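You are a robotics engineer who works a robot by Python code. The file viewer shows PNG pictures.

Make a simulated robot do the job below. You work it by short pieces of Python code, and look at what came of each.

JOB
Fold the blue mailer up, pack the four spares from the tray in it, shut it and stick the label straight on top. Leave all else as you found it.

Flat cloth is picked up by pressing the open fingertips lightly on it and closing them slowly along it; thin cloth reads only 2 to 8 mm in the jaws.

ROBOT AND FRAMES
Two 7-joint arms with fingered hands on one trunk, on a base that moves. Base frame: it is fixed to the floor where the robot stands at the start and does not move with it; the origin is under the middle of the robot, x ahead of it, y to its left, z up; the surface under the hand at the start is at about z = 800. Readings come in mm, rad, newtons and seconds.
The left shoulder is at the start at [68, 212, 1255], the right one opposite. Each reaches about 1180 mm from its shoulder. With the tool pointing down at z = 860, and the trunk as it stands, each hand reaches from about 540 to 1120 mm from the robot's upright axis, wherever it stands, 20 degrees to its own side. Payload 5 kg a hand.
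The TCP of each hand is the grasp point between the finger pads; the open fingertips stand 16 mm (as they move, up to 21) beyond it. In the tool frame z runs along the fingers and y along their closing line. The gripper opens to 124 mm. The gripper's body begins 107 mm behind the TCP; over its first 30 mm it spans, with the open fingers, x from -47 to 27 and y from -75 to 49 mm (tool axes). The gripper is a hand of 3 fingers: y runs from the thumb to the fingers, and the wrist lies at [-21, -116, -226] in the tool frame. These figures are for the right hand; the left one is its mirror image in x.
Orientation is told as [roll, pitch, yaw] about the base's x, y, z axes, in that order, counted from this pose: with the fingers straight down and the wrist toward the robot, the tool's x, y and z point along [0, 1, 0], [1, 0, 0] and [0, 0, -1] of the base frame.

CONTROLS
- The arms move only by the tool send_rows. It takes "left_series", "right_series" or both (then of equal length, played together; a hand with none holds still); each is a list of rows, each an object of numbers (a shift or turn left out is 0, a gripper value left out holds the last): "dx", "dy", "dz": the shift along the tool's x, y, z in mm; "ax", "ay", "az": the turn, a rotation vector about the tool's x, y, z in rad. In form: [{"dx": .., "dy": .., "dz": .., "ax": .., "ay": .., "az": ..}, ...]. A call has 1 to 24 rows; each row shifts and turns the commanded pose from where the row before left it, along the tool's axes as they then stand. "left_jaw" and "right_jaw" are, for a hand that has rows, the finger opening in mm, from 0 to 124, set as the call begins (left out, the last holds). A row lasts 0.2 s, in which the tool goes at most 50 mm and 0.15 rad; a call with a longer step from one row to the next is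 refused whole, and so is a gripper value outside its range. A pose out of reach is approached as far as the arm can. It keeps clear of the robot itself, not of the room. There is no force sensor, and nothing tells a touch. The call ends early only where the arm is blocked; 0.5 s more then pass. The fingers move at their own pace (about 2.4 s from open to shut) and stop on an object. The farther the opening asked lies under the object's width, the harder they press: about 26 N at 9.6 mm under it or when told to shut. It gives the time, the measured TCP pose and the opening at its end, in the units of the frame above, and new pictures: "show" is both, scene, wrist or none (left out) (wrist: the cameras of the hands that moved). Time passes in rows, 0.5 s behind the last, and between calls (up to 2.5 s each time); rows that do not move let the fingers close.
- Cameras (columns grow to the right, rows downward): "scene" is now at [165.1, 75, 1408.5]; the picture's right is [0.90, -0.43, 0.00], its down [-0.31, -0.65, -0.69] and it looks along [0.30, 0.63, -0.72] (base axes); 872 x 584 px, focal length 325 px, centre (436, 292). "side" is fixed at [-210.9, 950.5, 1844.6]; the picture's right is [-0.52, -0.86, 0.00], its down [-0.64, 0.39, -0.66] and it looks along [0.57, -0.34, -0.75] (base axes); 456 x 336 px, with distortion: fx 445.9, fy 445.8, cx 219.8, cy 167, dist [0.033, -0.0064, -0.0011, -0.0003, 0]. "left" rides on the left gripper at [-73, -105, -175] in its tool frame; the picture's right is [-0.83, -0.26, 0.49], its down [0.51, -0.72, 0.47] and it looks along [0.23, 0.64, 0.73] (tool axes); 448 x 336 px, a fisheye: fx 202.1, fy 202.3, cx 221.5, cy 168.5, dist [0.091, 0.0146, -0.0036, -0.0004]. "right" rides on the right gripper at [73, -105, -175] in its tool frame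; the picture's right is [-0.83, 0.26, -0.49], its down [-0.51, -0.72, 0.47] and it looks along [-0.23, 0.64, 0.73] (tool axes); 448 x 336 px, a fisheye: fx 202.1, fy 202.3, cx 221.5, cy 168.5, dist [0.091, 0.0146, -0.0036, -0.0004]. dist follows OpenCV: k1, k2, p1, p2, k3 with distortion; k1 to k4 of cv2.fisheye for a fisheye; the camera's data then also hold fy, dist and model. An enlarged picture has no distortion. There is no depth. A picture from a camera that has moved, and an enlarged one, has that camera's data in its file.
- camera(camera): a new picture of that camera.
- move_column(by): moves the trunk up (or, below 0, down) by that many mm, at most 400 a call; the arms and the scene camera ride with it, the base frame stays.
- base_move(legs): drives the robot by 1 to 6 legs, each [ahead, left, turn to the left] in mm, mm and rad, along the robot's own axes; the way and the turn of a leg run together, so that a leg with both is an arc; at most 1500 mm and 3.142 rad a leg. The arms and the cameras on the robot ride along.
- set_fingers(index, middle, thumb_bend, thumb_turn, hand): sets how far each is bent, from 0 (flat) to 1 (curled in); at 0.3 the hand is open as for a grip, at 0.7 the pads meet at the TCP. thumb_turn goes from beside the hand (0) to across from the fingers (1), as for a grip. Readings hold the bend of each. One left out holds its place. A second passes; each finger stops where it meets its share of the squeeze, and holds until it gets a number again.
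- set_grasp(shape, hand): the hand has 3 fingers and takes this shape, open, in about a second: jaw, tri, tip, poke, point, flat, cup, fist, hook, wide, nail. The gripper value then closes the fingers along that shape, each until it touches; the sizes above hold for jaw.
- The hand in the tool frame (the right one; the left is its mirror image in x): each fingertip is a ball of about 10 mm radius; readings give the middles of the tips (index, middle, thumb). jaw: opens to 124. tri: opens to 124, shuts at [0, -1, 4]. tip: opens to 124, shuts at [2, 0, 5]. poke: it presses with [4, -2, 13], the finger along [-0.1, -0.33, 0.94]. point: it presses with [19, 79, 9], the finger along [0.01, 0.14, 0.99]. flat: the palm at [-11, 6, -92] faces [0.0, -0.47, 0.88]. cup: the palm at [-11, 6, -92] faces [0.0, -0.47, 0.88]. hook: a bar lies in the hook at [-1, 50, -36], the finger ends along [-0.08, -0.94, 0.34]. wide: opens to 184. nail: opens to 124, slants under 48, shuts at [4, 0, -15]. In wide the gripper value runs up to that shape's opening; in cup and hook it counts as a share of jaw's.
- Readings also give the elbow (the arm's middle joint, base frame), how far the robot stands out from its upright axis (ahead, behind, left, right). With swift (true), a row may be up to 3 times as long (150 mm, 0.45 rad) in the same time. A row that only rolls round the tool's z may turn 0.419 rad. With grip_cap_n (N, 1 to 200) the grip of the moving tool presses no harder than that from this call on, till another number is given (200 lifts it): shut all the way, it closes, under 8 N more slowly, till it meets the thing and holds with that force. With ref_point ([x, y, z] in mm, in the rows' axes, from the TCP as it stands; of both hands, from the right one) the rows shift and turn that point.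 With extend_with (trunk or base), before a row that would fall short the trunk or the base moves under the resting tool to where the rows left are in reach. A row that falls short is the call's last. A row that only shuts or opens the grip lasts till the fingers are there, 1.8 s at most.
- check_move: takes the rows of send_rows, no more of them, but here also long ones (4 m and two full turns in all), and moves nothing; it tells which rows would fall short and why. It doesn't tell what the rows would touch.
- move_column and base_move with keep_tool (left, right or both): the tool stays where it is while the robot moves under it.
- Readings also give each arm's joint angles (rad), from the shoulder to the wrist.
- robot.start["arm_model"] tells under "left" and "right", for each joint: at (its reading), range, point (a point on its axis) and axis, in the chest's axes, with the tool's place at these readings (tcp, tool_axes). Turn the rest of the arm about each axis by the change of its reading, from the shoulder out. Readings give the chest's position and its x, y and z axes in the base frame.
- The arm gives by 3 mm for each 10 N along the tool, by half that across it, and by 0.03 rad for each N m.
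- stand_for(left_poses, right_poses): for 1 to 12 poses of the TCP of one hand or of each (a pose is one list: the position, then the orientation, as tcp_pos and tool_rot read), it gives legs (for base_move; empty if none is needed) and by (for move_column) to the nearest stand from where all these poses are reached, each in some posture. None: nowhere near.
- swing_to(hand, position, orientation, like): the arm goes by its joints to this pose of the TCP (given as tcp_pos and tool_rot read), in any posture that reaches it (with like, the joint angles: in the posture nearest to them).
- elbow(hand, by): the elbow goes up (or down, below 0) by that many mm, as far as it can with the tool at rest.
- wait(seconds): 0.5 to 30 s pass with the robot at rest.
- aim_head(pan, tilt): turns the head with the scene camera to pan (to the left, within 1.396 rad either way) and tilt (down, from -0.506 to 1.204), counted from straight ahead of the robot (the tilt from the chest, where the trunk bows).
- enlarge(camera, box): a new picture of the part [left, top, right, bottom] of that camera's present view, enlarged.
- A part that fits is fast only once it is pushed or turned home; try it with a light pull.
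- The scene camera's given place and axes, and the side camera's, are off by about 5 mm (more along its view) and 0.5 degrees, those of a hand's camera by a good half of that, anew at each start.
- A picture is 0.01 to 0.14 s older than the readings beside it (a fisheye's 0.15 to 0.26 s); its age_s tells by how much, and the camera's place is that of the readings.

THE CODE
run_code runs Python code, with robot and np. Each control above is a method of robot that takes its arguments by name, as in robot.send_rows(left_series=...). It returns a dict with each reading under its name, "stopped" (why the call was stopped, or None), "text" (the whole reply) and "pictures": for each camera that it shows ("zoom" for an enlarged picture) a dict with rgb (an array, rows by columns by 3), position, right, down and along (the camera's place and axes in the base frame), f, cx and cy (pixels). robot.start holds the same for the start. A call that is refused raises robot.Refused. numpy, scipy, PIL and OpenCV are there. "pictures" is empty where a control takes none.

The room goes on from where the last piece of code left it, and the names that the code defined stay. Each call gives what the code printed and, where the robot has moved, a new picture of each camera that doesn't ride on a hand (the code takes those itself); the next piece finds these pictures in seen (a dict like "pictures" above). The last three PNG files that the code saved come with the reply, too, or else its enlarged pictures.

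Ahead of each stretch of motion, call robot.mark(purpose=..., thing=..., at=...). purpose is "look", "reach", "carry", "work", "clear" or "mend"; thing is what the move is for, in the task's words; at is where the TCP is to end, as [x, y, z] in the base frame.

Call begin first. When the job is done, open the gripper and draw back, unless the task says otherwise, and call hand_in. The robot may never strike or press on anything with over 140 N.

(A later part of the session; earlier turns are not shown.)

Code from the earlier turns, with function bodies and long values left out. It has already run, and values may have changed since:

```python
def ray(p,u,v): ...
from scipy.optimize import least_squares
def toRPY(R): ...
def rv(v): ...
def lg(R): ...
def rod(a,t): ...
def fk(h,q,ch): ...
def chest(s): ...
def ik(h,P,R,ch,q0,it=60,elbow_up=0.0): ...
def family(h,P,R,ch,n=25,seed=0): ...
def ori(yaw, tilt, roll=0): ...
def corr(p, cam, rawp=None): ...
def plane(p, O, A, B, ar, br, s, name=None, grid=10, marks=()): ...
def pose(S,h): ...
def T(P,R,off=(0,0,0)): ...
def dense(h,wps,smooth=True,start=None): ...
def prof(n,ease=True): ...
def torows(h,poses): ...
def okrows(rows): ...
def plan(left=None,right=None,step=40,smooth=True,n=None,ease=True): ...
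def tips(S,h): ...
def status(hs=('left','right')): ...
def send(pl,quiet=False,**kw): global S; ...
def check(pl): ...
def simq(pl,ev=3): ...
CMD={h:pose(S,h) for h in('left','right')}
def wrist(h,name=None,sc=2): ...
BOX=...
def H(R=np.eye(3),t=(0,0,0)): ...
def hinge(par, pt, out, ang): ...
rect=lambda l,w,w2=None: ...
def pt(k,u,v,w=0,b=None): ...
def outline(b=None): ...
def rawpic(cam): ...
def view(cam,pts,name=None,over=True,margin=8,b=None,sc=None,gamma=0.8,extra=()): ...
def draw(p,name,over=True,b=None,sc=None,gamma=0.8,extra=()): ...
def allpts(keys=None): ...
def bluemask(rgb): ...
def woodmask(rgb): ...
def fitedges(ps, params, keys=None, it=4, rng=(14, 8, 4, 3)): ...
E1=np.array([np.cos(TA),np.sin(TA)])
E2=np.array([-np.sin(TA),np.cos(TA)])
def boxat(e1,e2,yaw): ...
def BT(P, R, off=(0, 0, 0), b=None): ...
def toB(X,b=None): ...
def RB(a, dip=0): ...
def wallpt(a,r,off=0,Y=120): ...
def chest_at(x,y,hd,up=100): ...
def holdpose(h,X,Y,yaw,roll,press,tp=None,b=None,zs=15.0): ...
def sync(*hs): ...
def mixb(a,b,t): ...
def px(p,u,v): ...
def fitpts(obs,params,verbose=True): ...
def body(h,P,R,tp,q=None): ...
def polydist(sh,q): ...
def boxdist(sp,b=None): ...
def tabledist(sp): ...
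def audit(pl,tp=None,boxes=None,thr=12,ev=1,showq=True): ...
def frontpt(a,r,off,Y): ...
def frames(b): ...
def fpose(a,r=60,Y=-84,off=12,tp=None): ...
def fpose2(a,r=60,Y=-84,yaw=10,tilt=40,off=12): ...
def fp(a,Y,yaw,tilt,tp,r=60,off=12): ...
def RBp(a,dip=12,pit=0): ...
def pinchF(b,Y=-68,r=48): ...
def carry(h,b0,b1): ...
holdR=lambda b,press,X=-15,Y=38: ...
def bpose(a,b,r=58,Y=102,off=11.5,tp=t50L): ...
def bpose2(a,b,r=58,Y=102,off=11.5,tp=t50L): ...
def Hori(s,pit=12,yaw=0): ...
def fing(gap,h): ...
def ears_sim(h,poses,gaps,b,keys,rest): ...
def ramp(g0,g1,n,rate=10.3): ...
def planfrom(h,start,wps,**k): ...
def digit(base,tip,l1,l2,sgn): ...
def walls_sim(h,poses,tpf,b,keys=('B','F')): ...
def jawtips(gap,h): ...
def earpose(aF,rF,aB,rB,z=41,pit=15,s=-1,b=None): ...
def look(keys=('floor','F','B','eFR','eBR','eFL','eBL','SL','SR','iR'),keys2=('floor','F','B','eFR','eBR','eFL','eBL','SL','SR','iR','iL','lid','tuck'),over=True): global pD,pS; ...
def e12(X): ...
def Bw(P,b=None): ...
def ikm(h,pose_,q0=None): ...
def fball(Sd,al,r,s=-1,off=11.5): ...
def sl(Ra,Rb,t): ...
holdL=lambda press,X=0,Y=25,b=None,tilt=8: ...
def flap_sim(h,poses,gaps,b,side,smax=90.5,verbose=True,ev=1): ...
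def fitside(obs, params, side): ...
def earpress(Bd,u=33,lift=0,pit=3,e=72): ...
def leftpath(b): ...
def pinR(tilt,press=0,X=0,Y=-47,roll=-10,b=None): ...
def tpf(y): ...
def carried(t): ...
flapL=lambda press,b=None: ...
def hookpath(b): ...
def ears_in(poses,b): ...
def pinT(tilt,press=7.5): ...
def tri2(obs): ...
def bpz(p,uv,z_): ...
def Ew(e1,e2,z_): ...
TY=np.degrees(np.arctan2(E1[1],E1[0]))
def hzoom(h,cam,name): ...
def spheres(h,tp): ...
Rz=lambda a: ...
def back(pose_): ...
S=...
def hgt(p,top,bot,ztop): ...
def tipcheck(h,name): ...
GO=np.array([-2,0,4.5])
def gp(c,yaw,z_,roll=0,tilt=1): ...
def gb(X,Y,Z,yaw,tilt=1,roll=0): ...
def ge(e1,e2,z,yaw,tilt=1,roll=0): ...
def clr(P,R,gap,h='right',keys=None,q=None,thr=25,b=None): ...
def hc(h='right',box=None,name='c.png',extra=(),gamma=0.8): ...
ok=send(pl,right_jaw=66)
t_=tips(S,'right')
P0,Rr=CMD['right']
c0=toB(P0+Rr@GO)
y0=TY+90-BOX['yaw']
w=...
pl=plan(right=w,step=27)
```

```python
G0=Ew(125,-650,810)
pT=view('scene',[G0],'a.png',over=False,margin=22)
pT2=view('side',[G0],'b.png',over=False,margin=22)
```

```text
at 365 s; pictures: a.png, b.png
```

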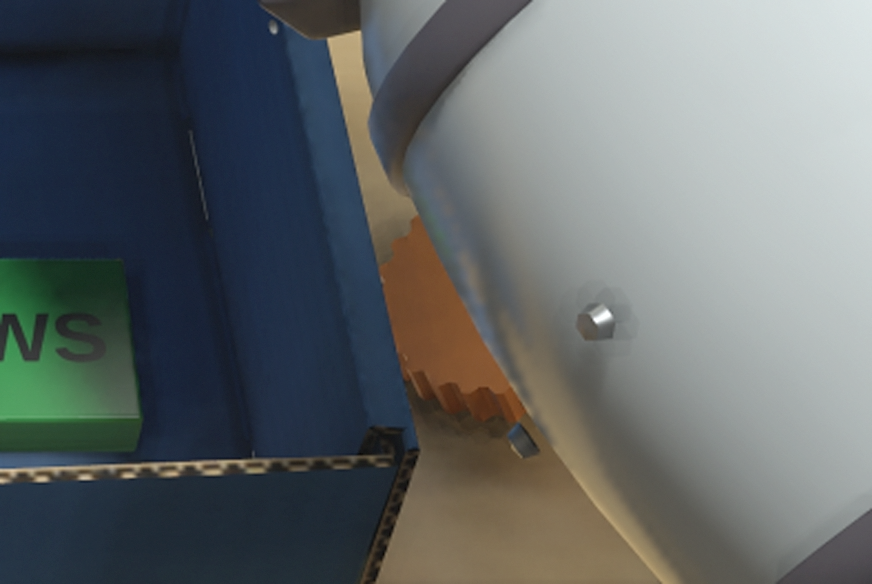

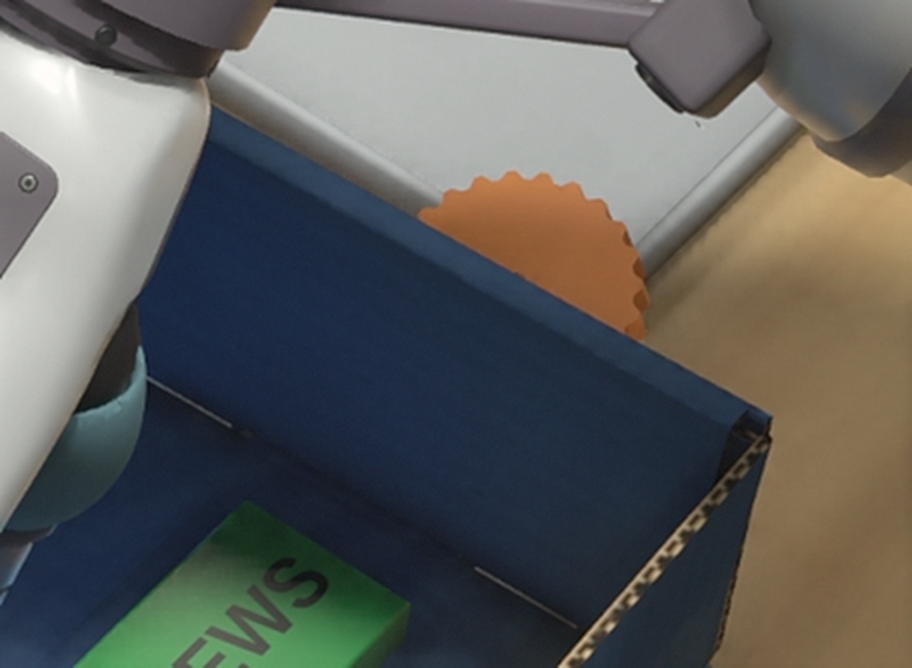

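```python
w=[gb(36,32,80,90,4,-7),gb(25,0,122,86,3,-6),gb(15,-150,128,58,2,-4),gb(40,-290,105,18,1,-1),ge(193,-840,862,0,1,0)]
pl=plan(right=w,step=40)
audit(pl,tp={'right':jawtips(46,'right')},thr=14); print(len(pl['right']))
robot.mark(purpose='reach',thing='spare (black lever)',at=[float(x) for x in w[-1][0]])
send(pl,right_jaw=46)
pH=hc('right',None)
pT=view('scene',[Ew(90,-620,806),Ew(220,-780,806)],'a.png',over=False,margin=6)
pT2=view('side',[Ew(90,-620,806),Ew(220,-920,806),Ew(90,-920,806),Ew(220,-620,806)],'b.png',over=False,margin=4,extra=tips(S,'right'))
```

```text
0 r tL 13 middle; r iL 13 middle
7 r dR 12 middle
8 r dR 9 middle
right q end [ 0.44  0.51 -0.04  1.69  0.48 -1.25  0.1 ] min margin 0.53 j 6 elb [ 58. -42. 971.]
15
right P [562.3 169.6 866.4] err [-1.6  0.5 -0.1] [ 0.  -0.  -0.1] gap 43.3 bend [0.55, 0.55, 0.57, 1.0] elb [53.3, -36.0, 967.3] 
   tips [[590.3, 187.0, 861.8], [598.1, 164.6, 862.2], [531.5, 158.1, 861.5]] tool [[8.1, 31.9, 5.2], [-15.6, 32.5, 4.8], [-1.6, -32.9, 4.3]] 
   q [0.431, 0.494, -0.017, 1.696, 0.463, -1.26, 0.082]
at 368 s; pictures: scene, side, c.png, a.png, b.png
```

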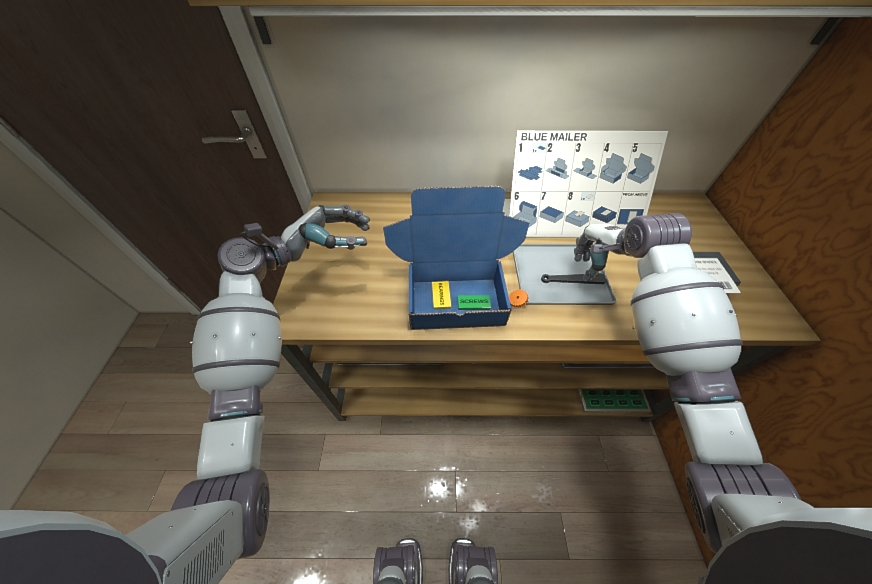

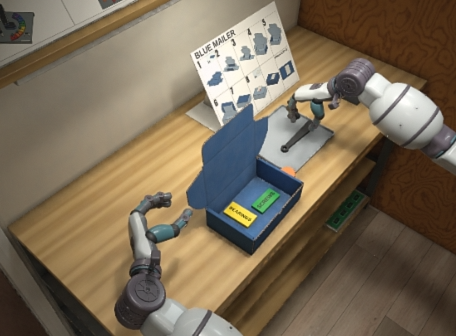

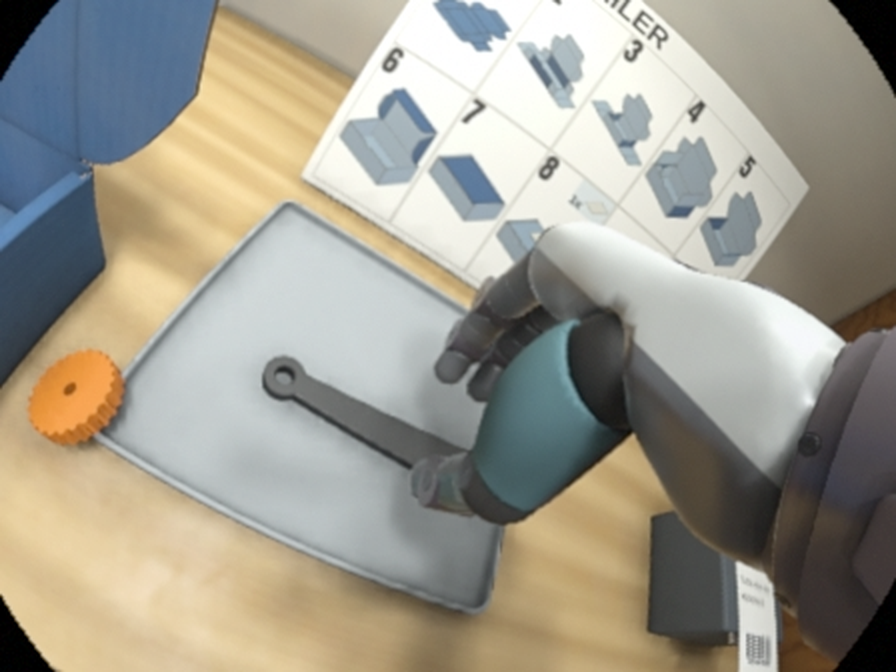

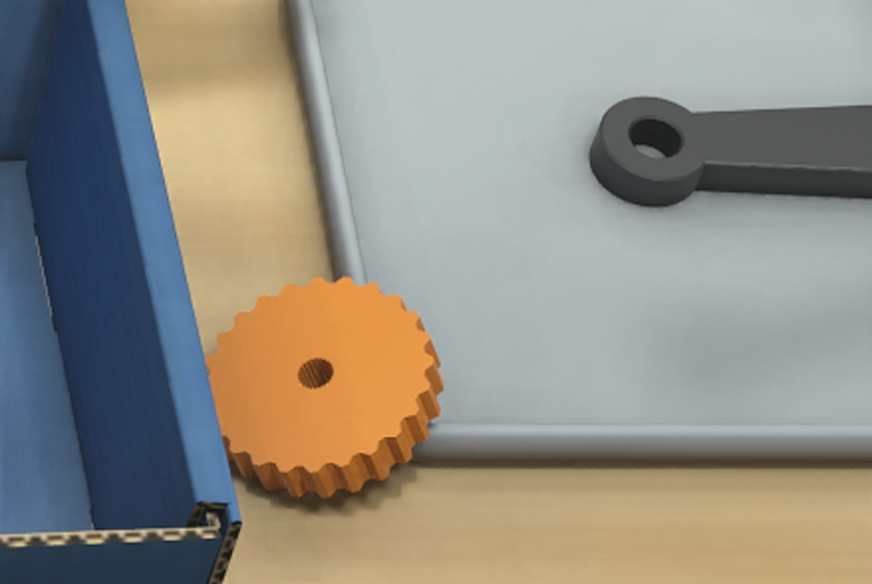

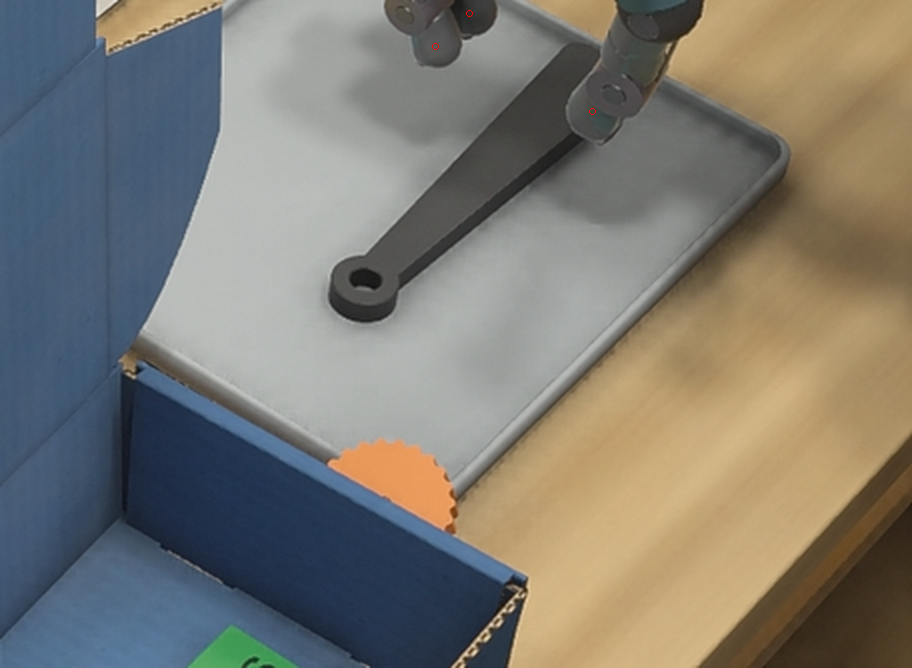

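```python
pG=hc('right',[5,160,85,240],'a.png')
pLv=hc('right',[120,160,250,260],'b.png',gamma=0.55)
pT3=view('scene',[Ew(170,-730,806),Ew(220,-920,806)],'c.png',over=False,margin=4,gamma=0.55)
```

```text
at 368 s; pictures: a.png, b.png, c.png
```

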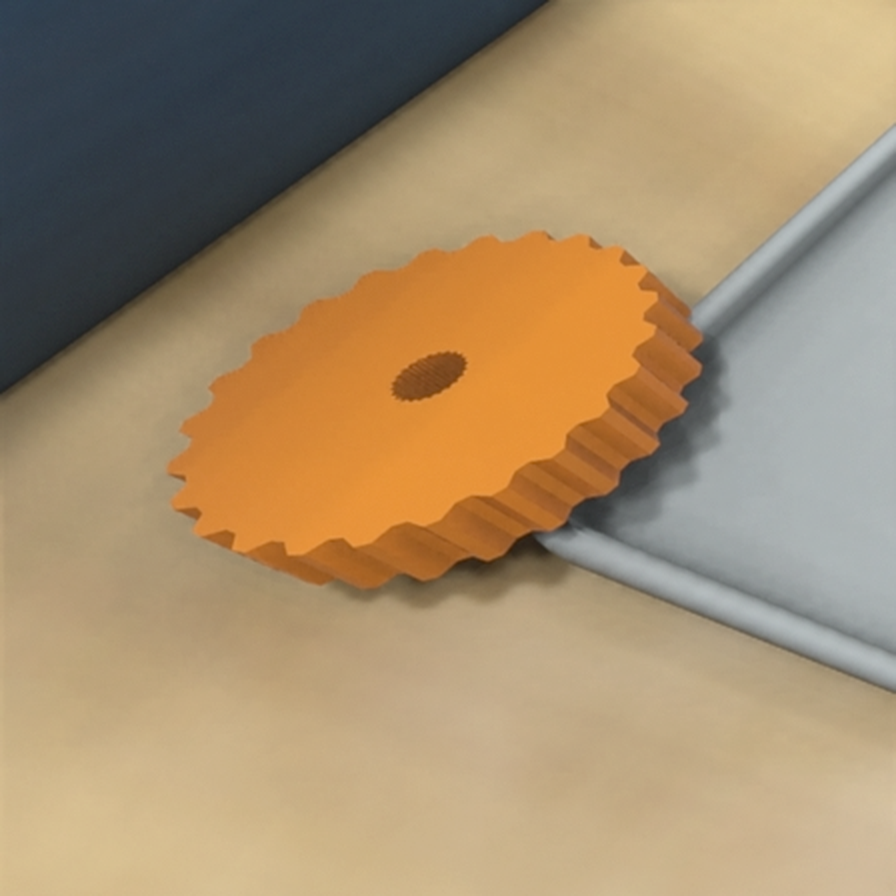

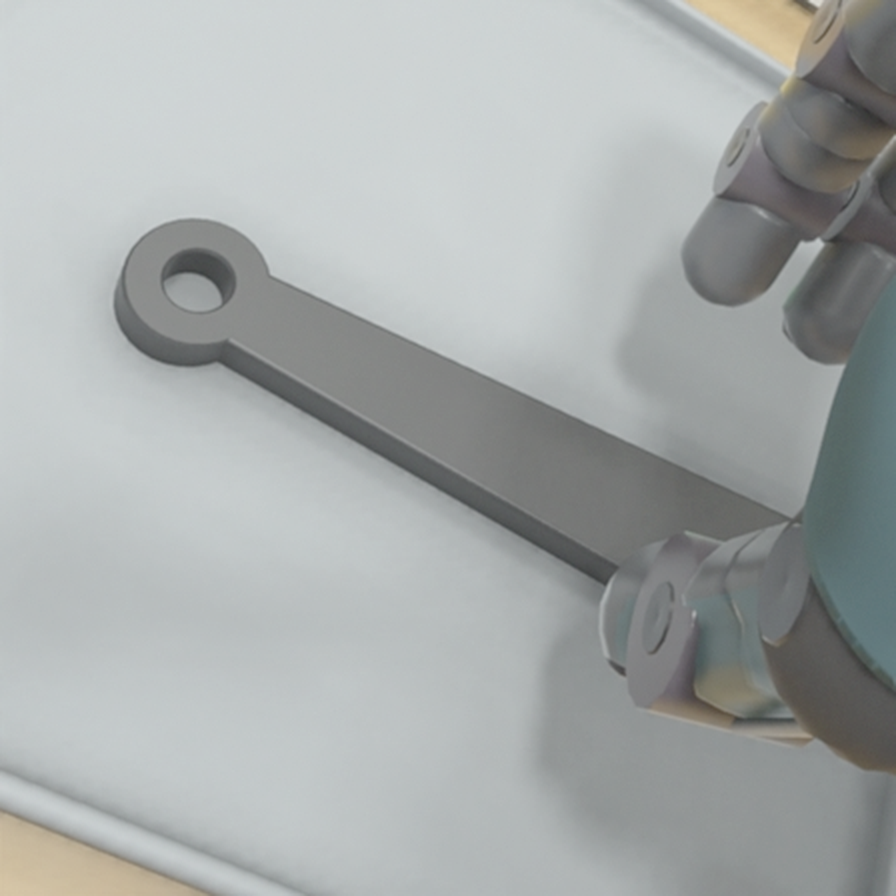

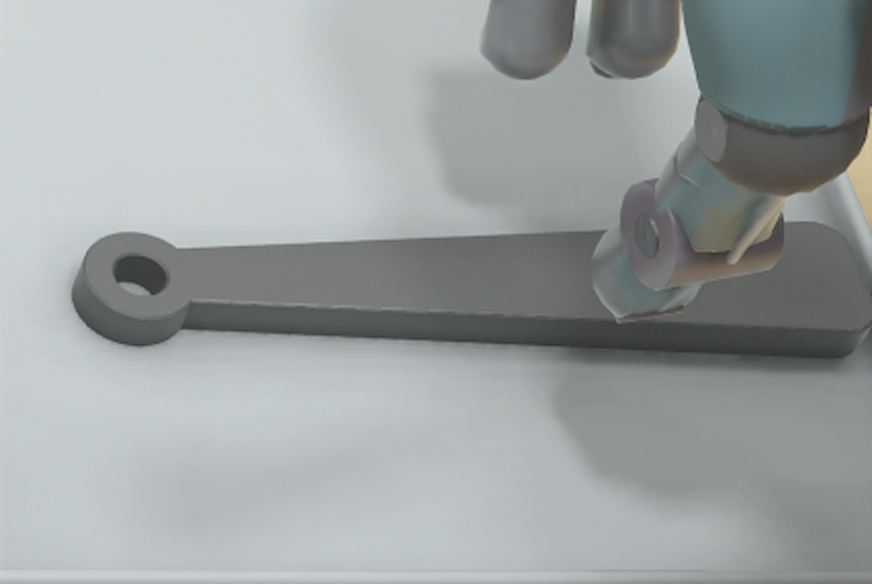

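```python
def E3(X): return np.r_[e12(X)[0],X[2]].round(1)
X,r=tri2([(pLv,(198,280)),(pT3,(141,272)),(pT2,(365,279))]); print('ring',E3(X),r)
zt=814.5
def height(p,top,bot,zt=814.5):
    A=bpz(p,top,zt); o,d=ray(p,*px(p,*bot)); t=((A[:2]-o[:2])@d[:2])/(d[:2]@d[:2]); return zt-(o+t*d)[2]
print('thick lever scene',height(pT3,(192,301),(183,329)),'hand',height(pLv,(231,340),(219,362)))
for nm,p,uvs in(('hand',pLv,[(198,280),(271,276),(231,340),(796,520),(618,567)]),('scene',pT3,[(141,272),(178,248),(192,301),(590,231),(600,321),(810,222),(850,330),(871,318)])):
    print(nm,[E3(bpz(p,uv,zt))[:2].tolist() for uv in uvs])
X,r=tri2([(pG,(429,376)),(pT,(315,373)),(pT2,(385,497))]); print('gear',E3(X),r); Gc=X
# gear plane from the outline
ptsG=[(pG,u) for u in[(167,467),(172,503),(231,550),(288,555),(366,545),(440,527),(500,492),(568,433),(610,392),(657,293),(620,250),(541,231),(482,237),(371,272),(255,343),(210,390)]]+[(pT,u) for u in[(345,277),(403,295),(432,345),(425,395),(380,440),(312,472),(250,464),(209,355),(260,296)]]
def resG(x):
    c=x[:3]; n=np.array([x[3],x[4],1.]); n/=np.linalg.norm(n); r=[]
    for p,uv in ptsG:
        o,d=ray(p,*px(p,*uv)); Y=o+d*((c-o)@n)/(d@n); r.append(np.linalg.norm(Y-c)-x[5])
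    return np.r_[r,(c-Gc)*0.7]
s=least_squares(resG,[*Gc,0,0.3,25]); nG=np.array([s.x[3],s.x[4],1]); nG/=np.linalg.norm(nG)
print(E3(s.x[:3]),'n in e',nG[:2]@E1,nG[:2]@E2,nG[2],'R',s.x[5],s.fun.round(1)); Gc2=s.x[:3]
```

```text
ring [ 190.8 -748.1  819.2] 1.3823507939122568
thick lever scene 9.819031630047903 hand 10.83261996250144
hand [[192.2, -747.1], [199.8, -757.9], [184.7, -757.7], [206.6, -878.7], [179.2, -842.9]]
scene [[194.5, -751.6], [201.6, -761.5], [186.0, -761.5], [207.0, -857.8], [180.3, -853.0], [209.8, -909.5], [177.9, -909.0], [181.4, -914.9]]
gear [ 118.9 -658.   825.5] 1.6927215012019305
[ 118.3 -657.5  824.8] n in e -0.02710230344784529 0.4435748220893473 0.8958274623811355 R 25.37254473925905 [-0.  -0.4 -0.6 -0.7 -0.4  1.   0.4 -1.  -0.6  0.8 -0.1  0.   0.   0.3  0.4 -0.1 -0.9  0.4  0.6  0.7 -0.9  0.6  1.  -0.2 -0.5 -0.5  0.2 -0.5]
at 368 s; pictures: none, as the robot has not moved
```

```python
w=[ge(194.3,-835,838,0,1,0),ge(194.3,-834,813.2,0,1,0)]
pl=plan(right=w,step=14)
ok=send(pl,right_jaw=38)
t_=tips(S,'right'); print(e12(t_).round(1))
pH=hc('right',[140,130,300,280],'b.png',extra=t_,gamma=0.6)
if ok and t_[:,2].max()<817.2:
    send({'right':[CMD['right']]},right_jaw=8,grip_cap_n=12)
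    print(e12(tips(S,'right')).round(1))
pH=hc('right',[140,130,300,280],extra=tips(S,'right'),gamma=0.6)
pT=view('side',[Ew(193,-760,806),Ew(193,-900,806)],'a.png',over=False,margin=14,extra=list(tips(S,'right')),gamma=0.6)
```

```text
right P [562.2 175.  820.2] err [-1.1 -0.2  2.5] [ 0.  -0.  -0.1] gap 37.8 bend [0.57, 0.58, 0.58, 1.0] elb [44.3, -25.8, 958.9] 
   tips [[587.3, 190.6, 816.0], [594.8, 169.5, 815.6], [536.7, 166.3, 816.7]] tool [[7.2, 28.6, 4.7], [-15.2, 29.3, 5.1], [-0.5, -27.0, 3.0]] 
   q [0.408, 0.469, -0.038, 1.632, 0.438, -1.175, 0.07]
[[ 221.8 -824.7]
 [ 222.5 -847.1]
 [ 166.2 -832.3]]
right P [561.9 175.  820.7] err [-1.4 -0.2  3. ] [-0.   0.1 -0.1] gap 17.6 bend [0.66, 0.64, 0.63, 1.0] elb [44.3, -25.8, 958.9] 
   tips [[576.0, 187.5, 815.6], [584.0, 164.5, 815.9], [540.4, 168.5, 815.9]] tool [[7.6, 17.1, 5.4], [-16.7, 17.8, 5.1], [0.3, -22.5, 4.4]] 
   q [0.41, 0.469, -0.038, 1.632, 0.44, -1.178, 0.07]
[[ 210.1 -824.2]
 [ 210.7 -848.5]
 [ 170.4 -831.4]]
at 371 s; pictures: scene, side, b.png, c.png, a.png
```

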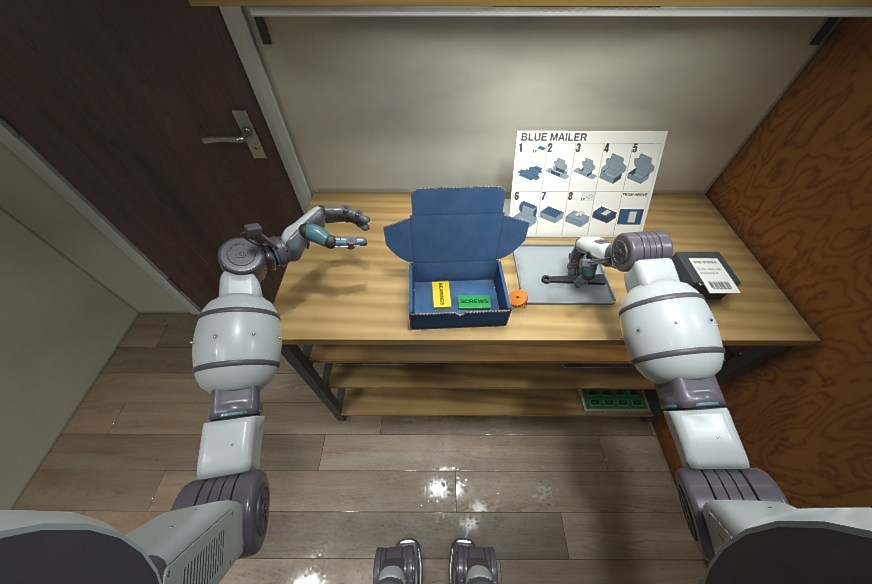

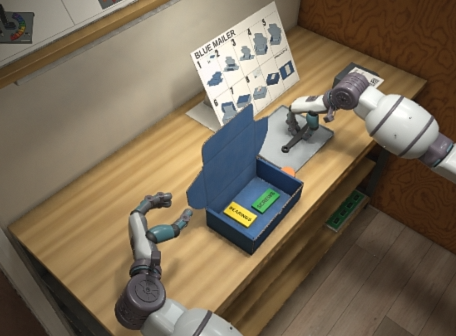

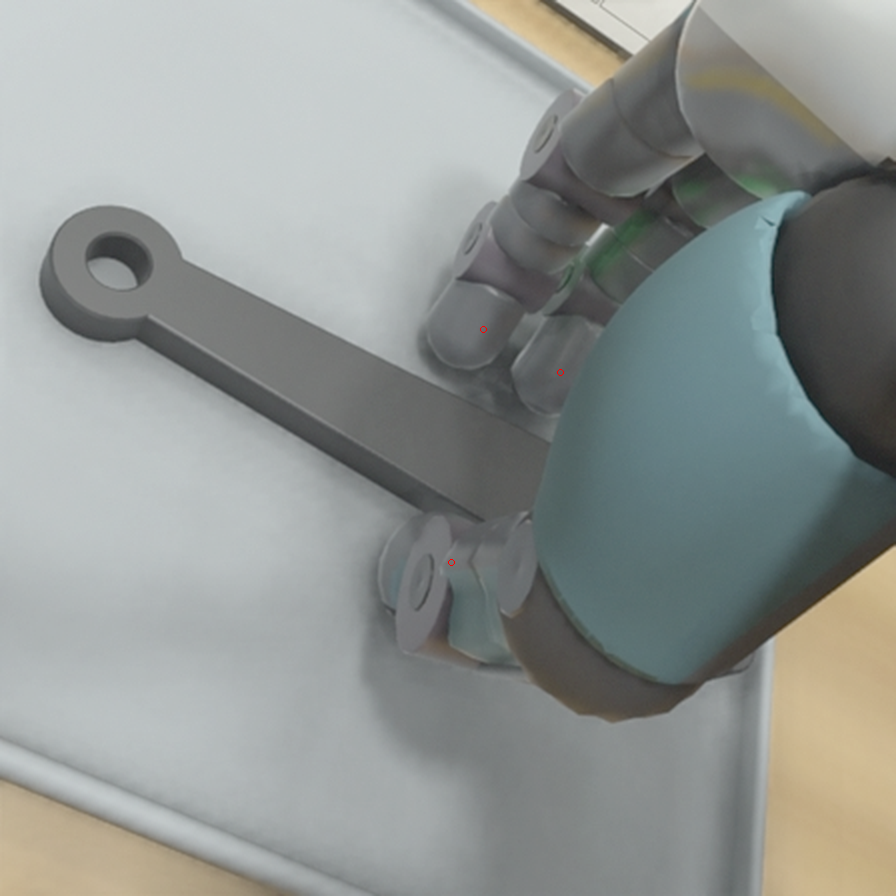

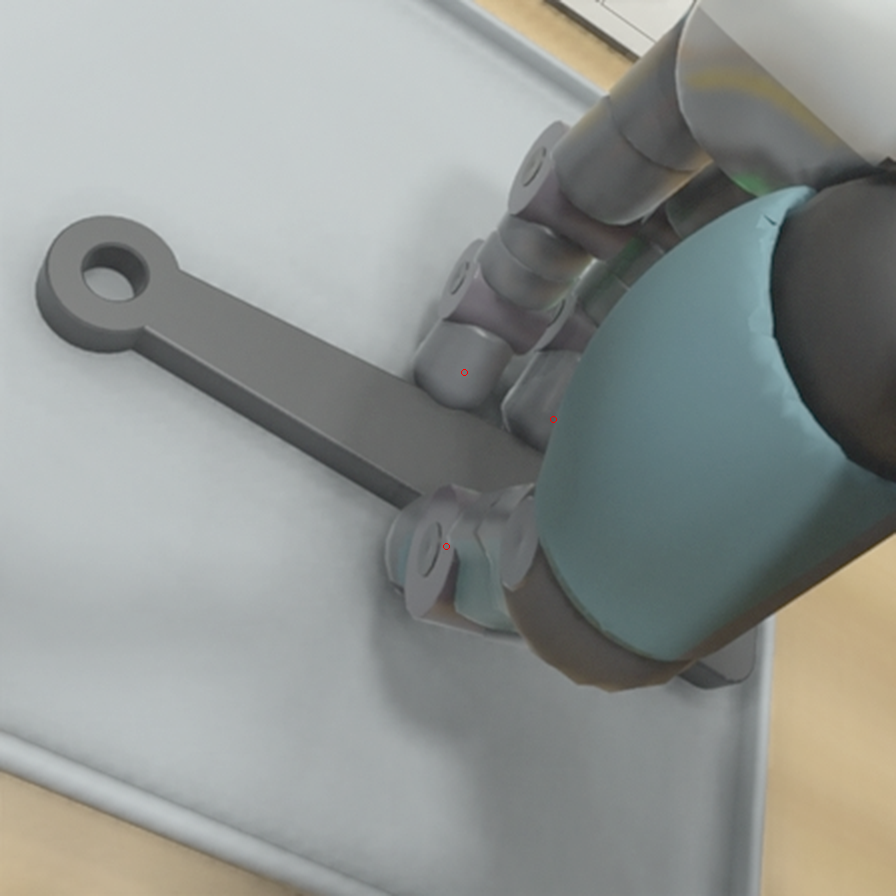

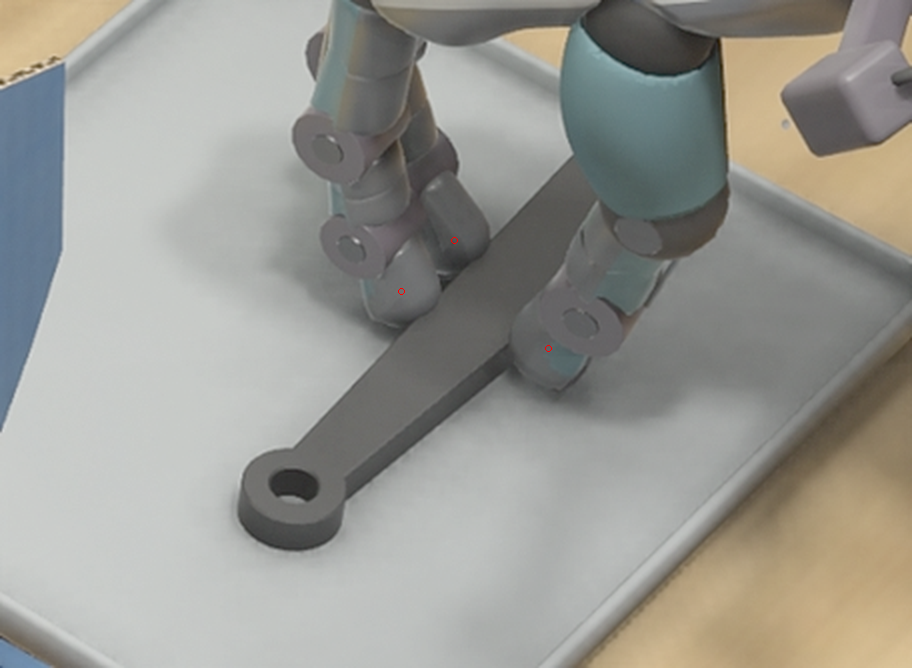

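```python
robot.mark(purpose='carry',thing='spare (black lever)',at=[float(x) for x in gb(-2,-18,27,0,0)[0]])
w=[ge(194,-833,840,0,1,0)]
pl=plan(right=w,step=8)
send(pl)
pH=hc('right',[140,130,300,280],extra=tips(S,'right'),gamma=0.6)
pT=view('side',[Ew(193,-760,826),Ew(193,-900,826)],'a.png',over=False,margin=14,extra=list(tips(S,'right')),gamma=0.6)
pT3=view('scene',[Ew(170,-730,826),Ew(220,-920,826)],'b.png',over=False,margin=8,gamma=0.55,extra=list(tips(S,'right')))
```

```text
right P [563.3 175.  845.9] err [ 0.6 -1.1  1.4] [ 0.  -0.  -0.1] gap 18.4 bend [0.66, 0.64, 0.63, 1.0] elb [51.0, -30.3, 960.0] 
   tips [[577.4, 187.5, 840.8], [585.7, 166.8, 841.5], [541.9, 168.5, 841.1]] tool [[7.6, 17.1, 5.4], [-14.6, 18.8, 4.7], [0.3, -22.5, 4.4]] 
   q [0.422, 0.48, -0.033, 1.669, 0.447, -1.222, 0.082]
at 372 s; pictures: scene, side, c.png, a.png, b.png
```

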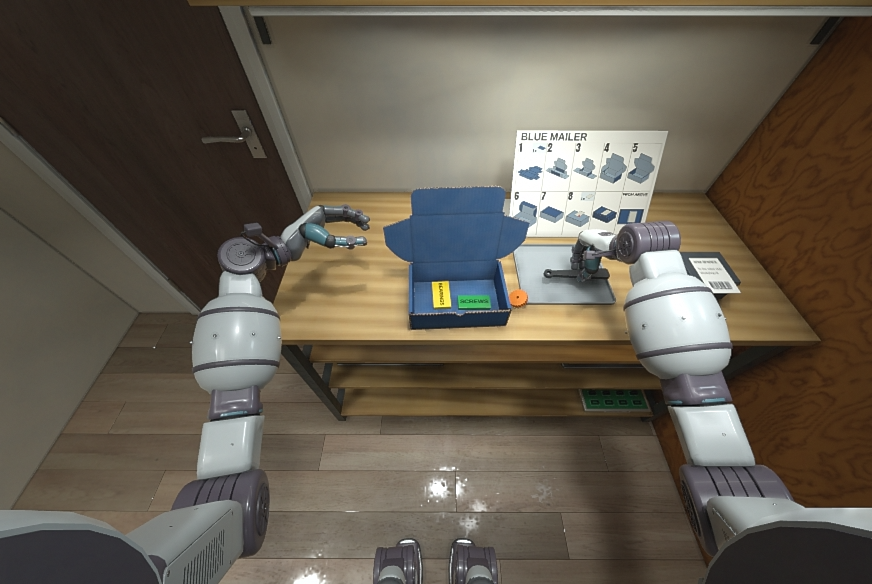

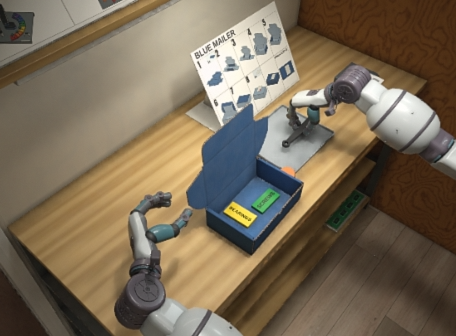

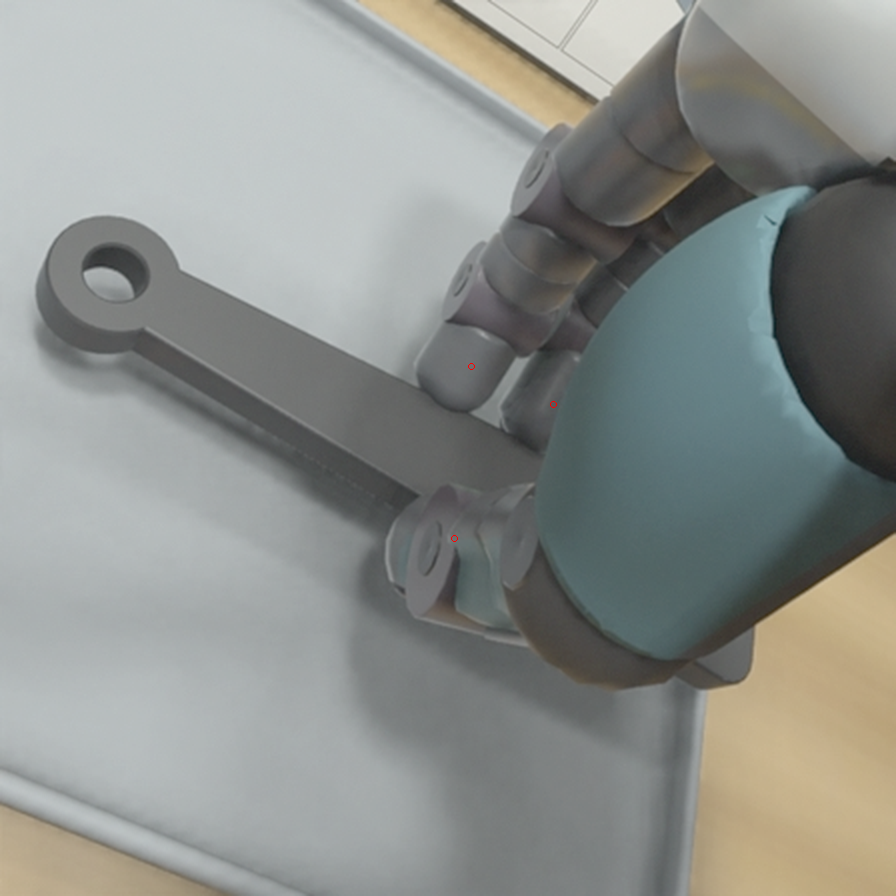

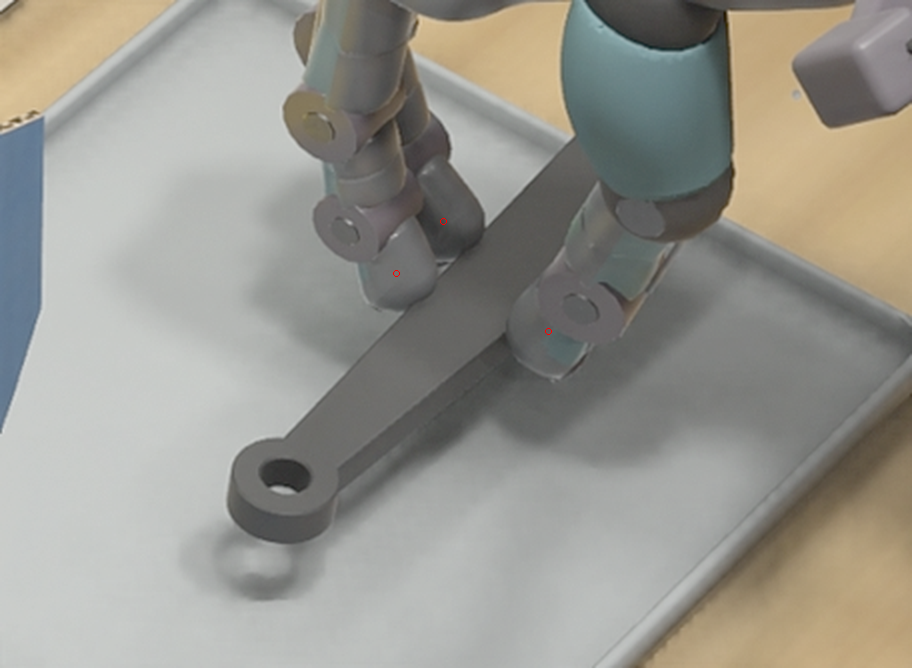

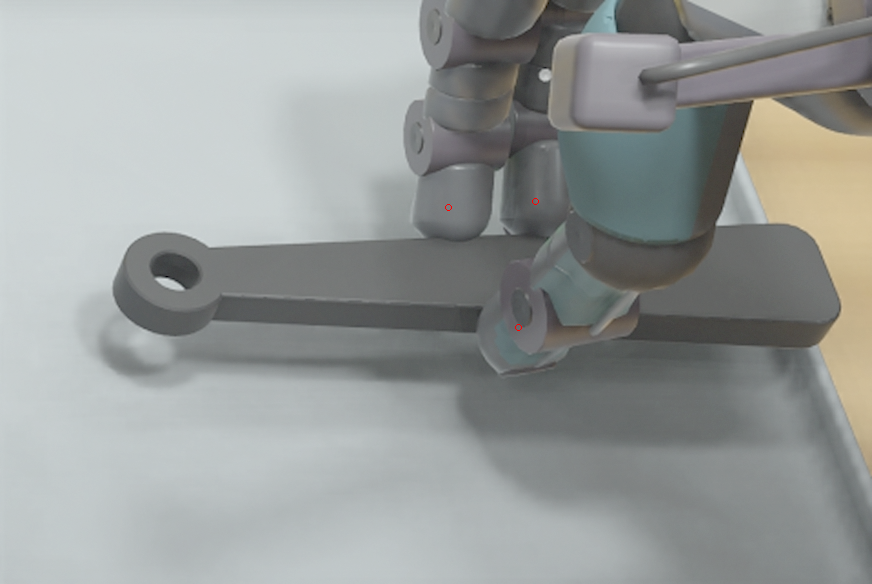

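```python
P0,Rr=CMD['right']; c0=toB(P0+Rr@GO); print(c0)
y0=TY-BOX['yaw']
w=[gb(42,-318,92,y0),gb(6,-255,122,-1,0.5),gb(-2,-130,130,0,0),gb(-1,-24,120,0,0),gb(-1,-9.5,80,0,0),gb(-1,-9.5,26.8,0,0)]
pl=plan(right=w,step=27)
audit(pl,thr=14); print(len(pl['right']))
for P,R in pl['right']:
    sp=np.array([[*(P+R@np.array([x,-2.5,10])),r,0] for x,r in((84,14),(50,10),(0,12),(-40,14),(-68,16))])
    d=boxdist(sp); k=min(d,key=lambda k:d[k][0]); print(k,round(d[k][0]),end='; ')
```

```text
[  66.76 -342.5    39.5 ]
17 r floor 13 index
right q end [ 0.38  0.2  -0.44  1.9  -0.   -1.41  0.46] min margin 0.4 j 6 elb [ -2. 102. 909.]
18
dR 104; dR 88; dR 73; dR 64; tR 59; tR 41; tR 29; tR 30; tR 35; SR 34; tR 33; tR 28; tR 24; tR 26; tR 22; iR 22; floor 12; floor 3;
at 372 s; pictures: none, as the robot has not moved
```

```python
send(pl)
look()
pH=hc('right')
```

```text
right P [385.1 466.5 832.3] err [-0.6  0.3  0.5] [-0.   0.1 -0.2] gap 18.3 bend [0.66, 0.64, 0.63, 1.0] elb [10.5, 90.8, 915.1] 
   tips [[398.6, 479.4, 826.9], [407.7, 459.1, 827.6], [363.8, 459.2, 827.9]] tool [[7.6, 17.1, 5.4], [-14.6, 18.8, 4.7], [0.3, -22.5, 4.4]] 
   q [0.407, 0.239, -0.485, 1.904, 0.017, -1.414, 0.51]
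L [[111.0, 218.0, 202.0], [111.0, 222.0, 179.0], [46.0, 220.0, 194.0]] R [[16.0, 1.0, 26.0], [17.0, -22.0, 27.0], [-24.0, -7.0, 27.0]]
at 376 s; pictures: scene, side, a.png, b.png, c.png
```

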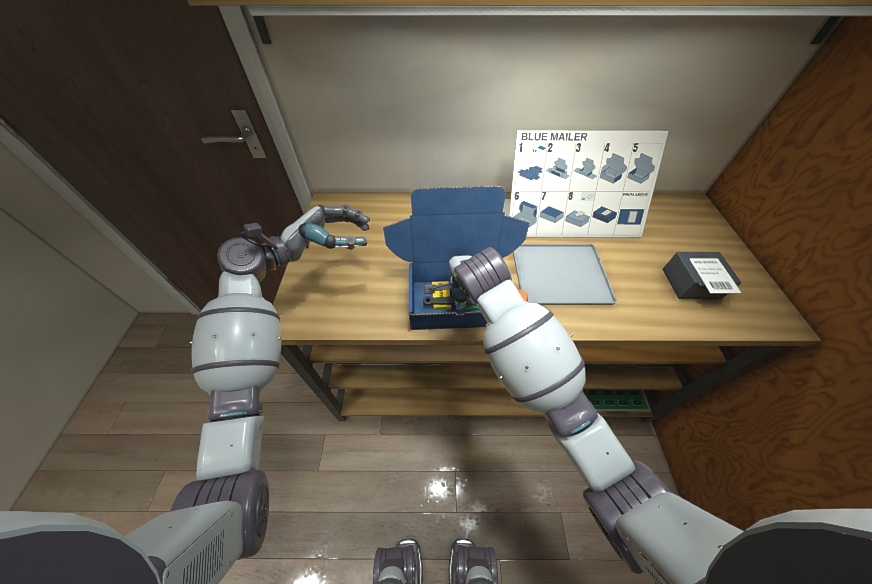

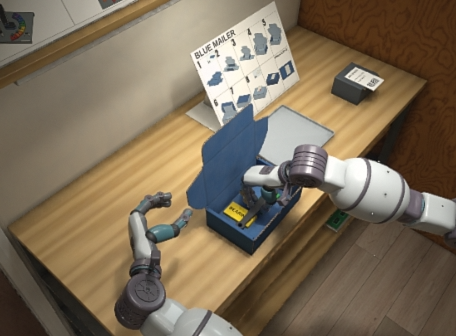

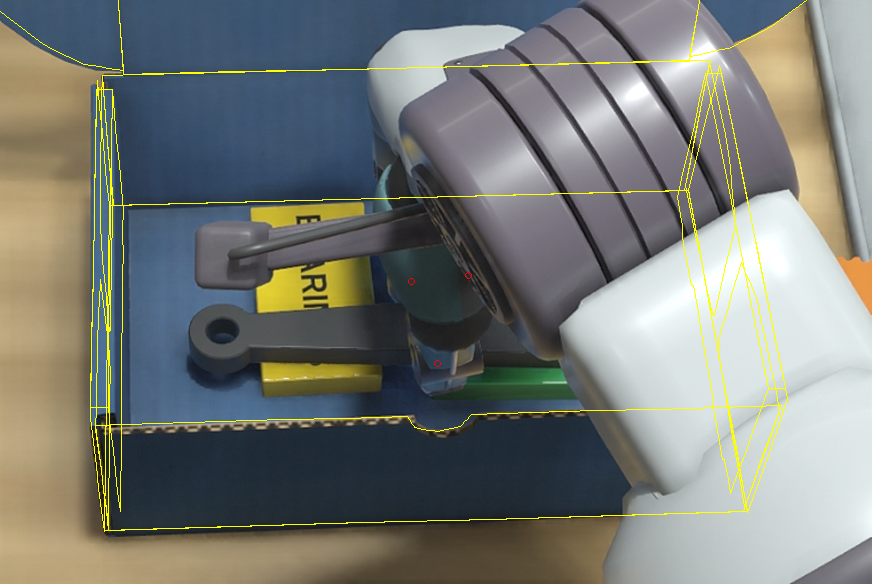

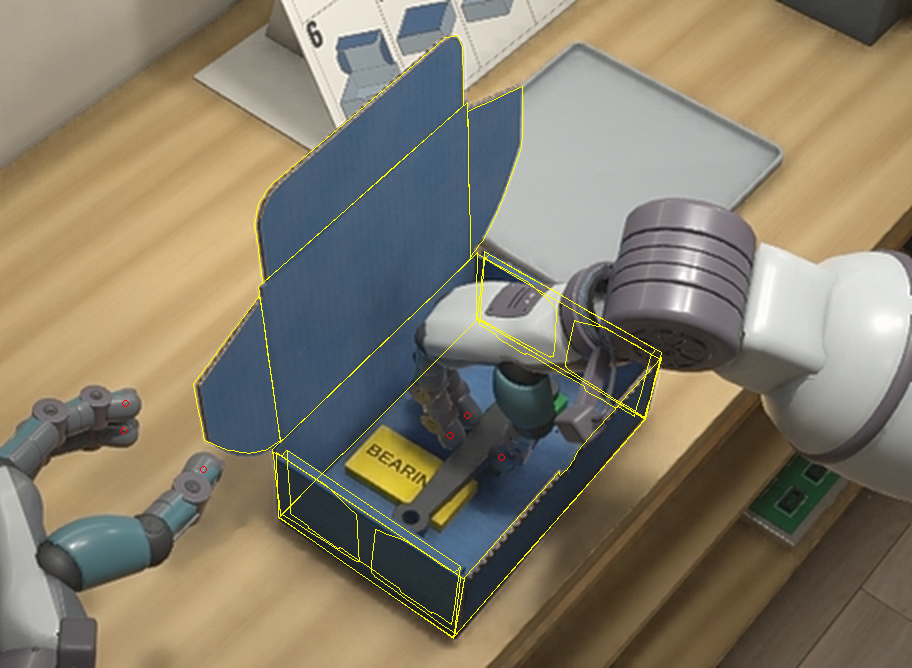

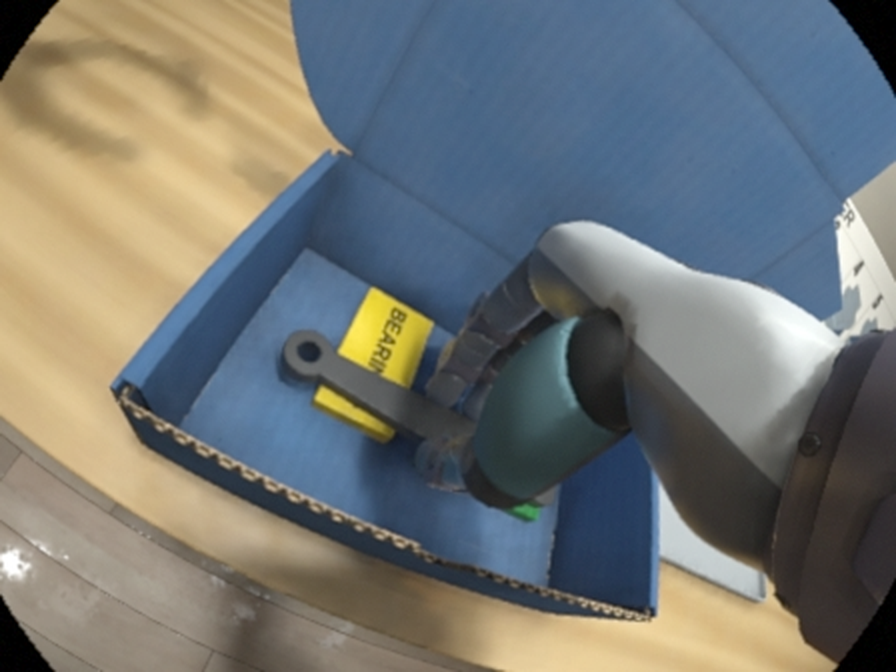

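```python
print('left rim',[E3(bpz(pG,uv,812)) for uv in((890,143),(706,314))],'front rim',[E3(bpz(pG,uv,812)) for uv in((590,545),(890,668))])
print('box foot',[E3(bpz(pG,uv,800.5)) for uv in((3,393),(545,4))], E3(Bw([0,-121,0])))
nE=np.array([-0.027,0.444,0.896]); cM=np.array([120,-659.7,817.0])
def toE(X): X=np.atleast_2d(X); return np.c_[e12(X),X[:,2]]
for yaw in(0,6,12):
  for roll in(0,-6,-12,-18):
    best=None
    for z_ in np.arange(814,826,0.5):
        P,R=ge(cM[0],cM[1]+1,z_,yaw,1,roll); out=[]
        for g in(46,62):
            t=toE(P+jawtips(g,'right')@R.T); out.append(np.hypot(t[1,1]+673.5,t[1,2]-811)-12.3)
        if min(out)>0.3: best=z_; break
    P,R=ge(cM[0],cM[1]+1,best,yaw,1,roll); t=toE(P+jawtips(46,'right')@R.T)
    print(yaw,roll,best,'above mid',((t-cM)@nE).round(1),clr(P,R,62,thr=20)[0])
```

```text
left rim [array([ 184.3, -670.7,  812. ]), array([ 144.2, -670.9,  812. ])] front rim [array([ 109.3, -683.3,  812. ]), array([ 109. , -726.4,  812. ])]
box foot [array([ 102.1, -613.7,  800.5]), array([ 183.5, -609.5,  800.5])] [ 119.2 -614.1  800.5]
0 0 824.0 above mid [10.7 -0.5  9.3] {'SR': (19, 'index')}
0 -6 822.5 above mid [ 8.4 -0.5  7.8] {'SR': (13, 'index'), 'iR': (18, 'index')}
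0 -12 821.0 above mid [ 6.1 -0.5  6.3] {'F': (19, 'thumb'), 'SR': (5, 'index'), 'iR': (11, 'index')}
0 -18 819.5 above mid [ 3.7 -0.4  4.8] {'F': (14, 'thumb'), 'SR': (-3, 'index'), 'iR': (3, 'index')}
6 0 823.0 above mid [11.4  0.1  6.9] {'SR': (14, 'index'), 'iR': (20, 'index')}
6 -6 821.5 above mid [9.1 0.1 5.4] {'SR': (8, 'index'), 'iR': (13, 'index')}
6 -12 820.0 above mid [6.7 0.2 3.9] {'SR': (0, 'index'), 'iR': (6, 'index')}
6 -18 818.5 above mid [4.3 0.3 2.3] {'F': (17, 'thumb'), 'SR': (-8, 'index'), 'iR': (-2, 'index')}
12 0 821.0 above mid [11.1 -0.1  3.5] {'SR': (9, 'index'), 'iR': (15, 'index')}
12 -6 819.5 above mid [ 8.8 -0.1  2. ] {'SR': (3, 'index'), 'iR': (8, 'index')}
12 -12 818.0 above mid [ 6.4 -0.   0.5] {'SR': (-5, 'index'), 'iR': (1, 'index')}
12 -18 816.0 above mid [ 3.6 -0.4 -1.5] {'floor': (20, 'index'), 'F': (20, 'thumb'), 'SR': (-12, 'index'), 'iR': (-6, 'index')}
at 376 s; pictures: none, as the robot has not moved
```

```python
w=[gb(-1,-10,80,0,0),gb(-1,-45,120,0,0),gb(0,-135,120,1,0.5),ge(120,-661,890,4,1,0),ge(120,-660,862,5,1,0)]
pl=plan(right=w,step=36); pl['right']=[CMD['right']]+pl['right']
audit(pl,tp={'right':jawtips(34,'right')},thr=16); print(len(pl['right']))
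```

```text
0 r floor 13 middle; r F 15 thumb; r B 14 middle
1 r lid 16 middle
right q end [ 0.35  0.44 -0.25  1.98  0.3  -1.36  0.32] min margin 0.41 j 6 elb [ 16. -15. 940.]
9
at 376 s; pictures: none, as the robot has not moved
```

```python
pl=plan(right=w,step=30); pl['right']=[CMD['right']]+pl['right']
robot.mark(purpose='mend',thing='spare (orange gear)',at=[float(x) for x in w[-1][0]])
send(pl,right_jaw=34)
S=robot.set_grasp(shape='tip',hand='right'); status(('right',))
look()
pH=hc('right',[110,110,320,300],extra=list(tips(S,'right'))+[Ew(119.8,-657.5,821.5)])
```

```text
right P [437.8 318.3 867.7] err [-1.4  0.2  1.2] [ 0.3  0.1 -0.3] gap 32.0 bend [0.59, 0.59, 0.6, 1.0] elb [14.8, -11.1, 935.5] 
   tips [[458.4, 335.8, 863.3], [467.7, 315.1, 863.3], [412.0, 306.7, 863.0]] tool [[8.3, 25.7, 4.9], [-14.4, 26.3, 4.8], [-0.9, -28.4, 4.2]] 
   q [0.347, 0.429, -0.241, 1.979, 0.298, -1.363, 0.309]
right P [438.  318.5 867.3] err [-1.2  0.4  0.8] [ 0.3  0.1 -0.3] gap 114.8 bend [0.31, 0.91, 0.34, 0.98] elb [14.8, -11.1, 935.5] 
   tips [[501.9, 344.8, 865.0], [437.4, 304.1, 919.8], [372.9, 291.2, 863.7]] tool [[-0.1, 69.1, 3.5], [-12.8, -5.2, -52.7], [-0.4, -70.7, 2.4]] 
   q [0.347, 0.428, -0.241, 1.979, 0.297, -1.363, 0.309]
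L [[111.0, 217.0, 202.0], [112.0, 221.0, 179.0], [46.0, 220.0, 193.0]] R [[67.0, -161.0, 64.0], [-8.0, -177.0, 119.0], [-73.0, -168.0, 63.0]]
at 385 s; pictures: scene, side, a.png, b.png, c.png
```

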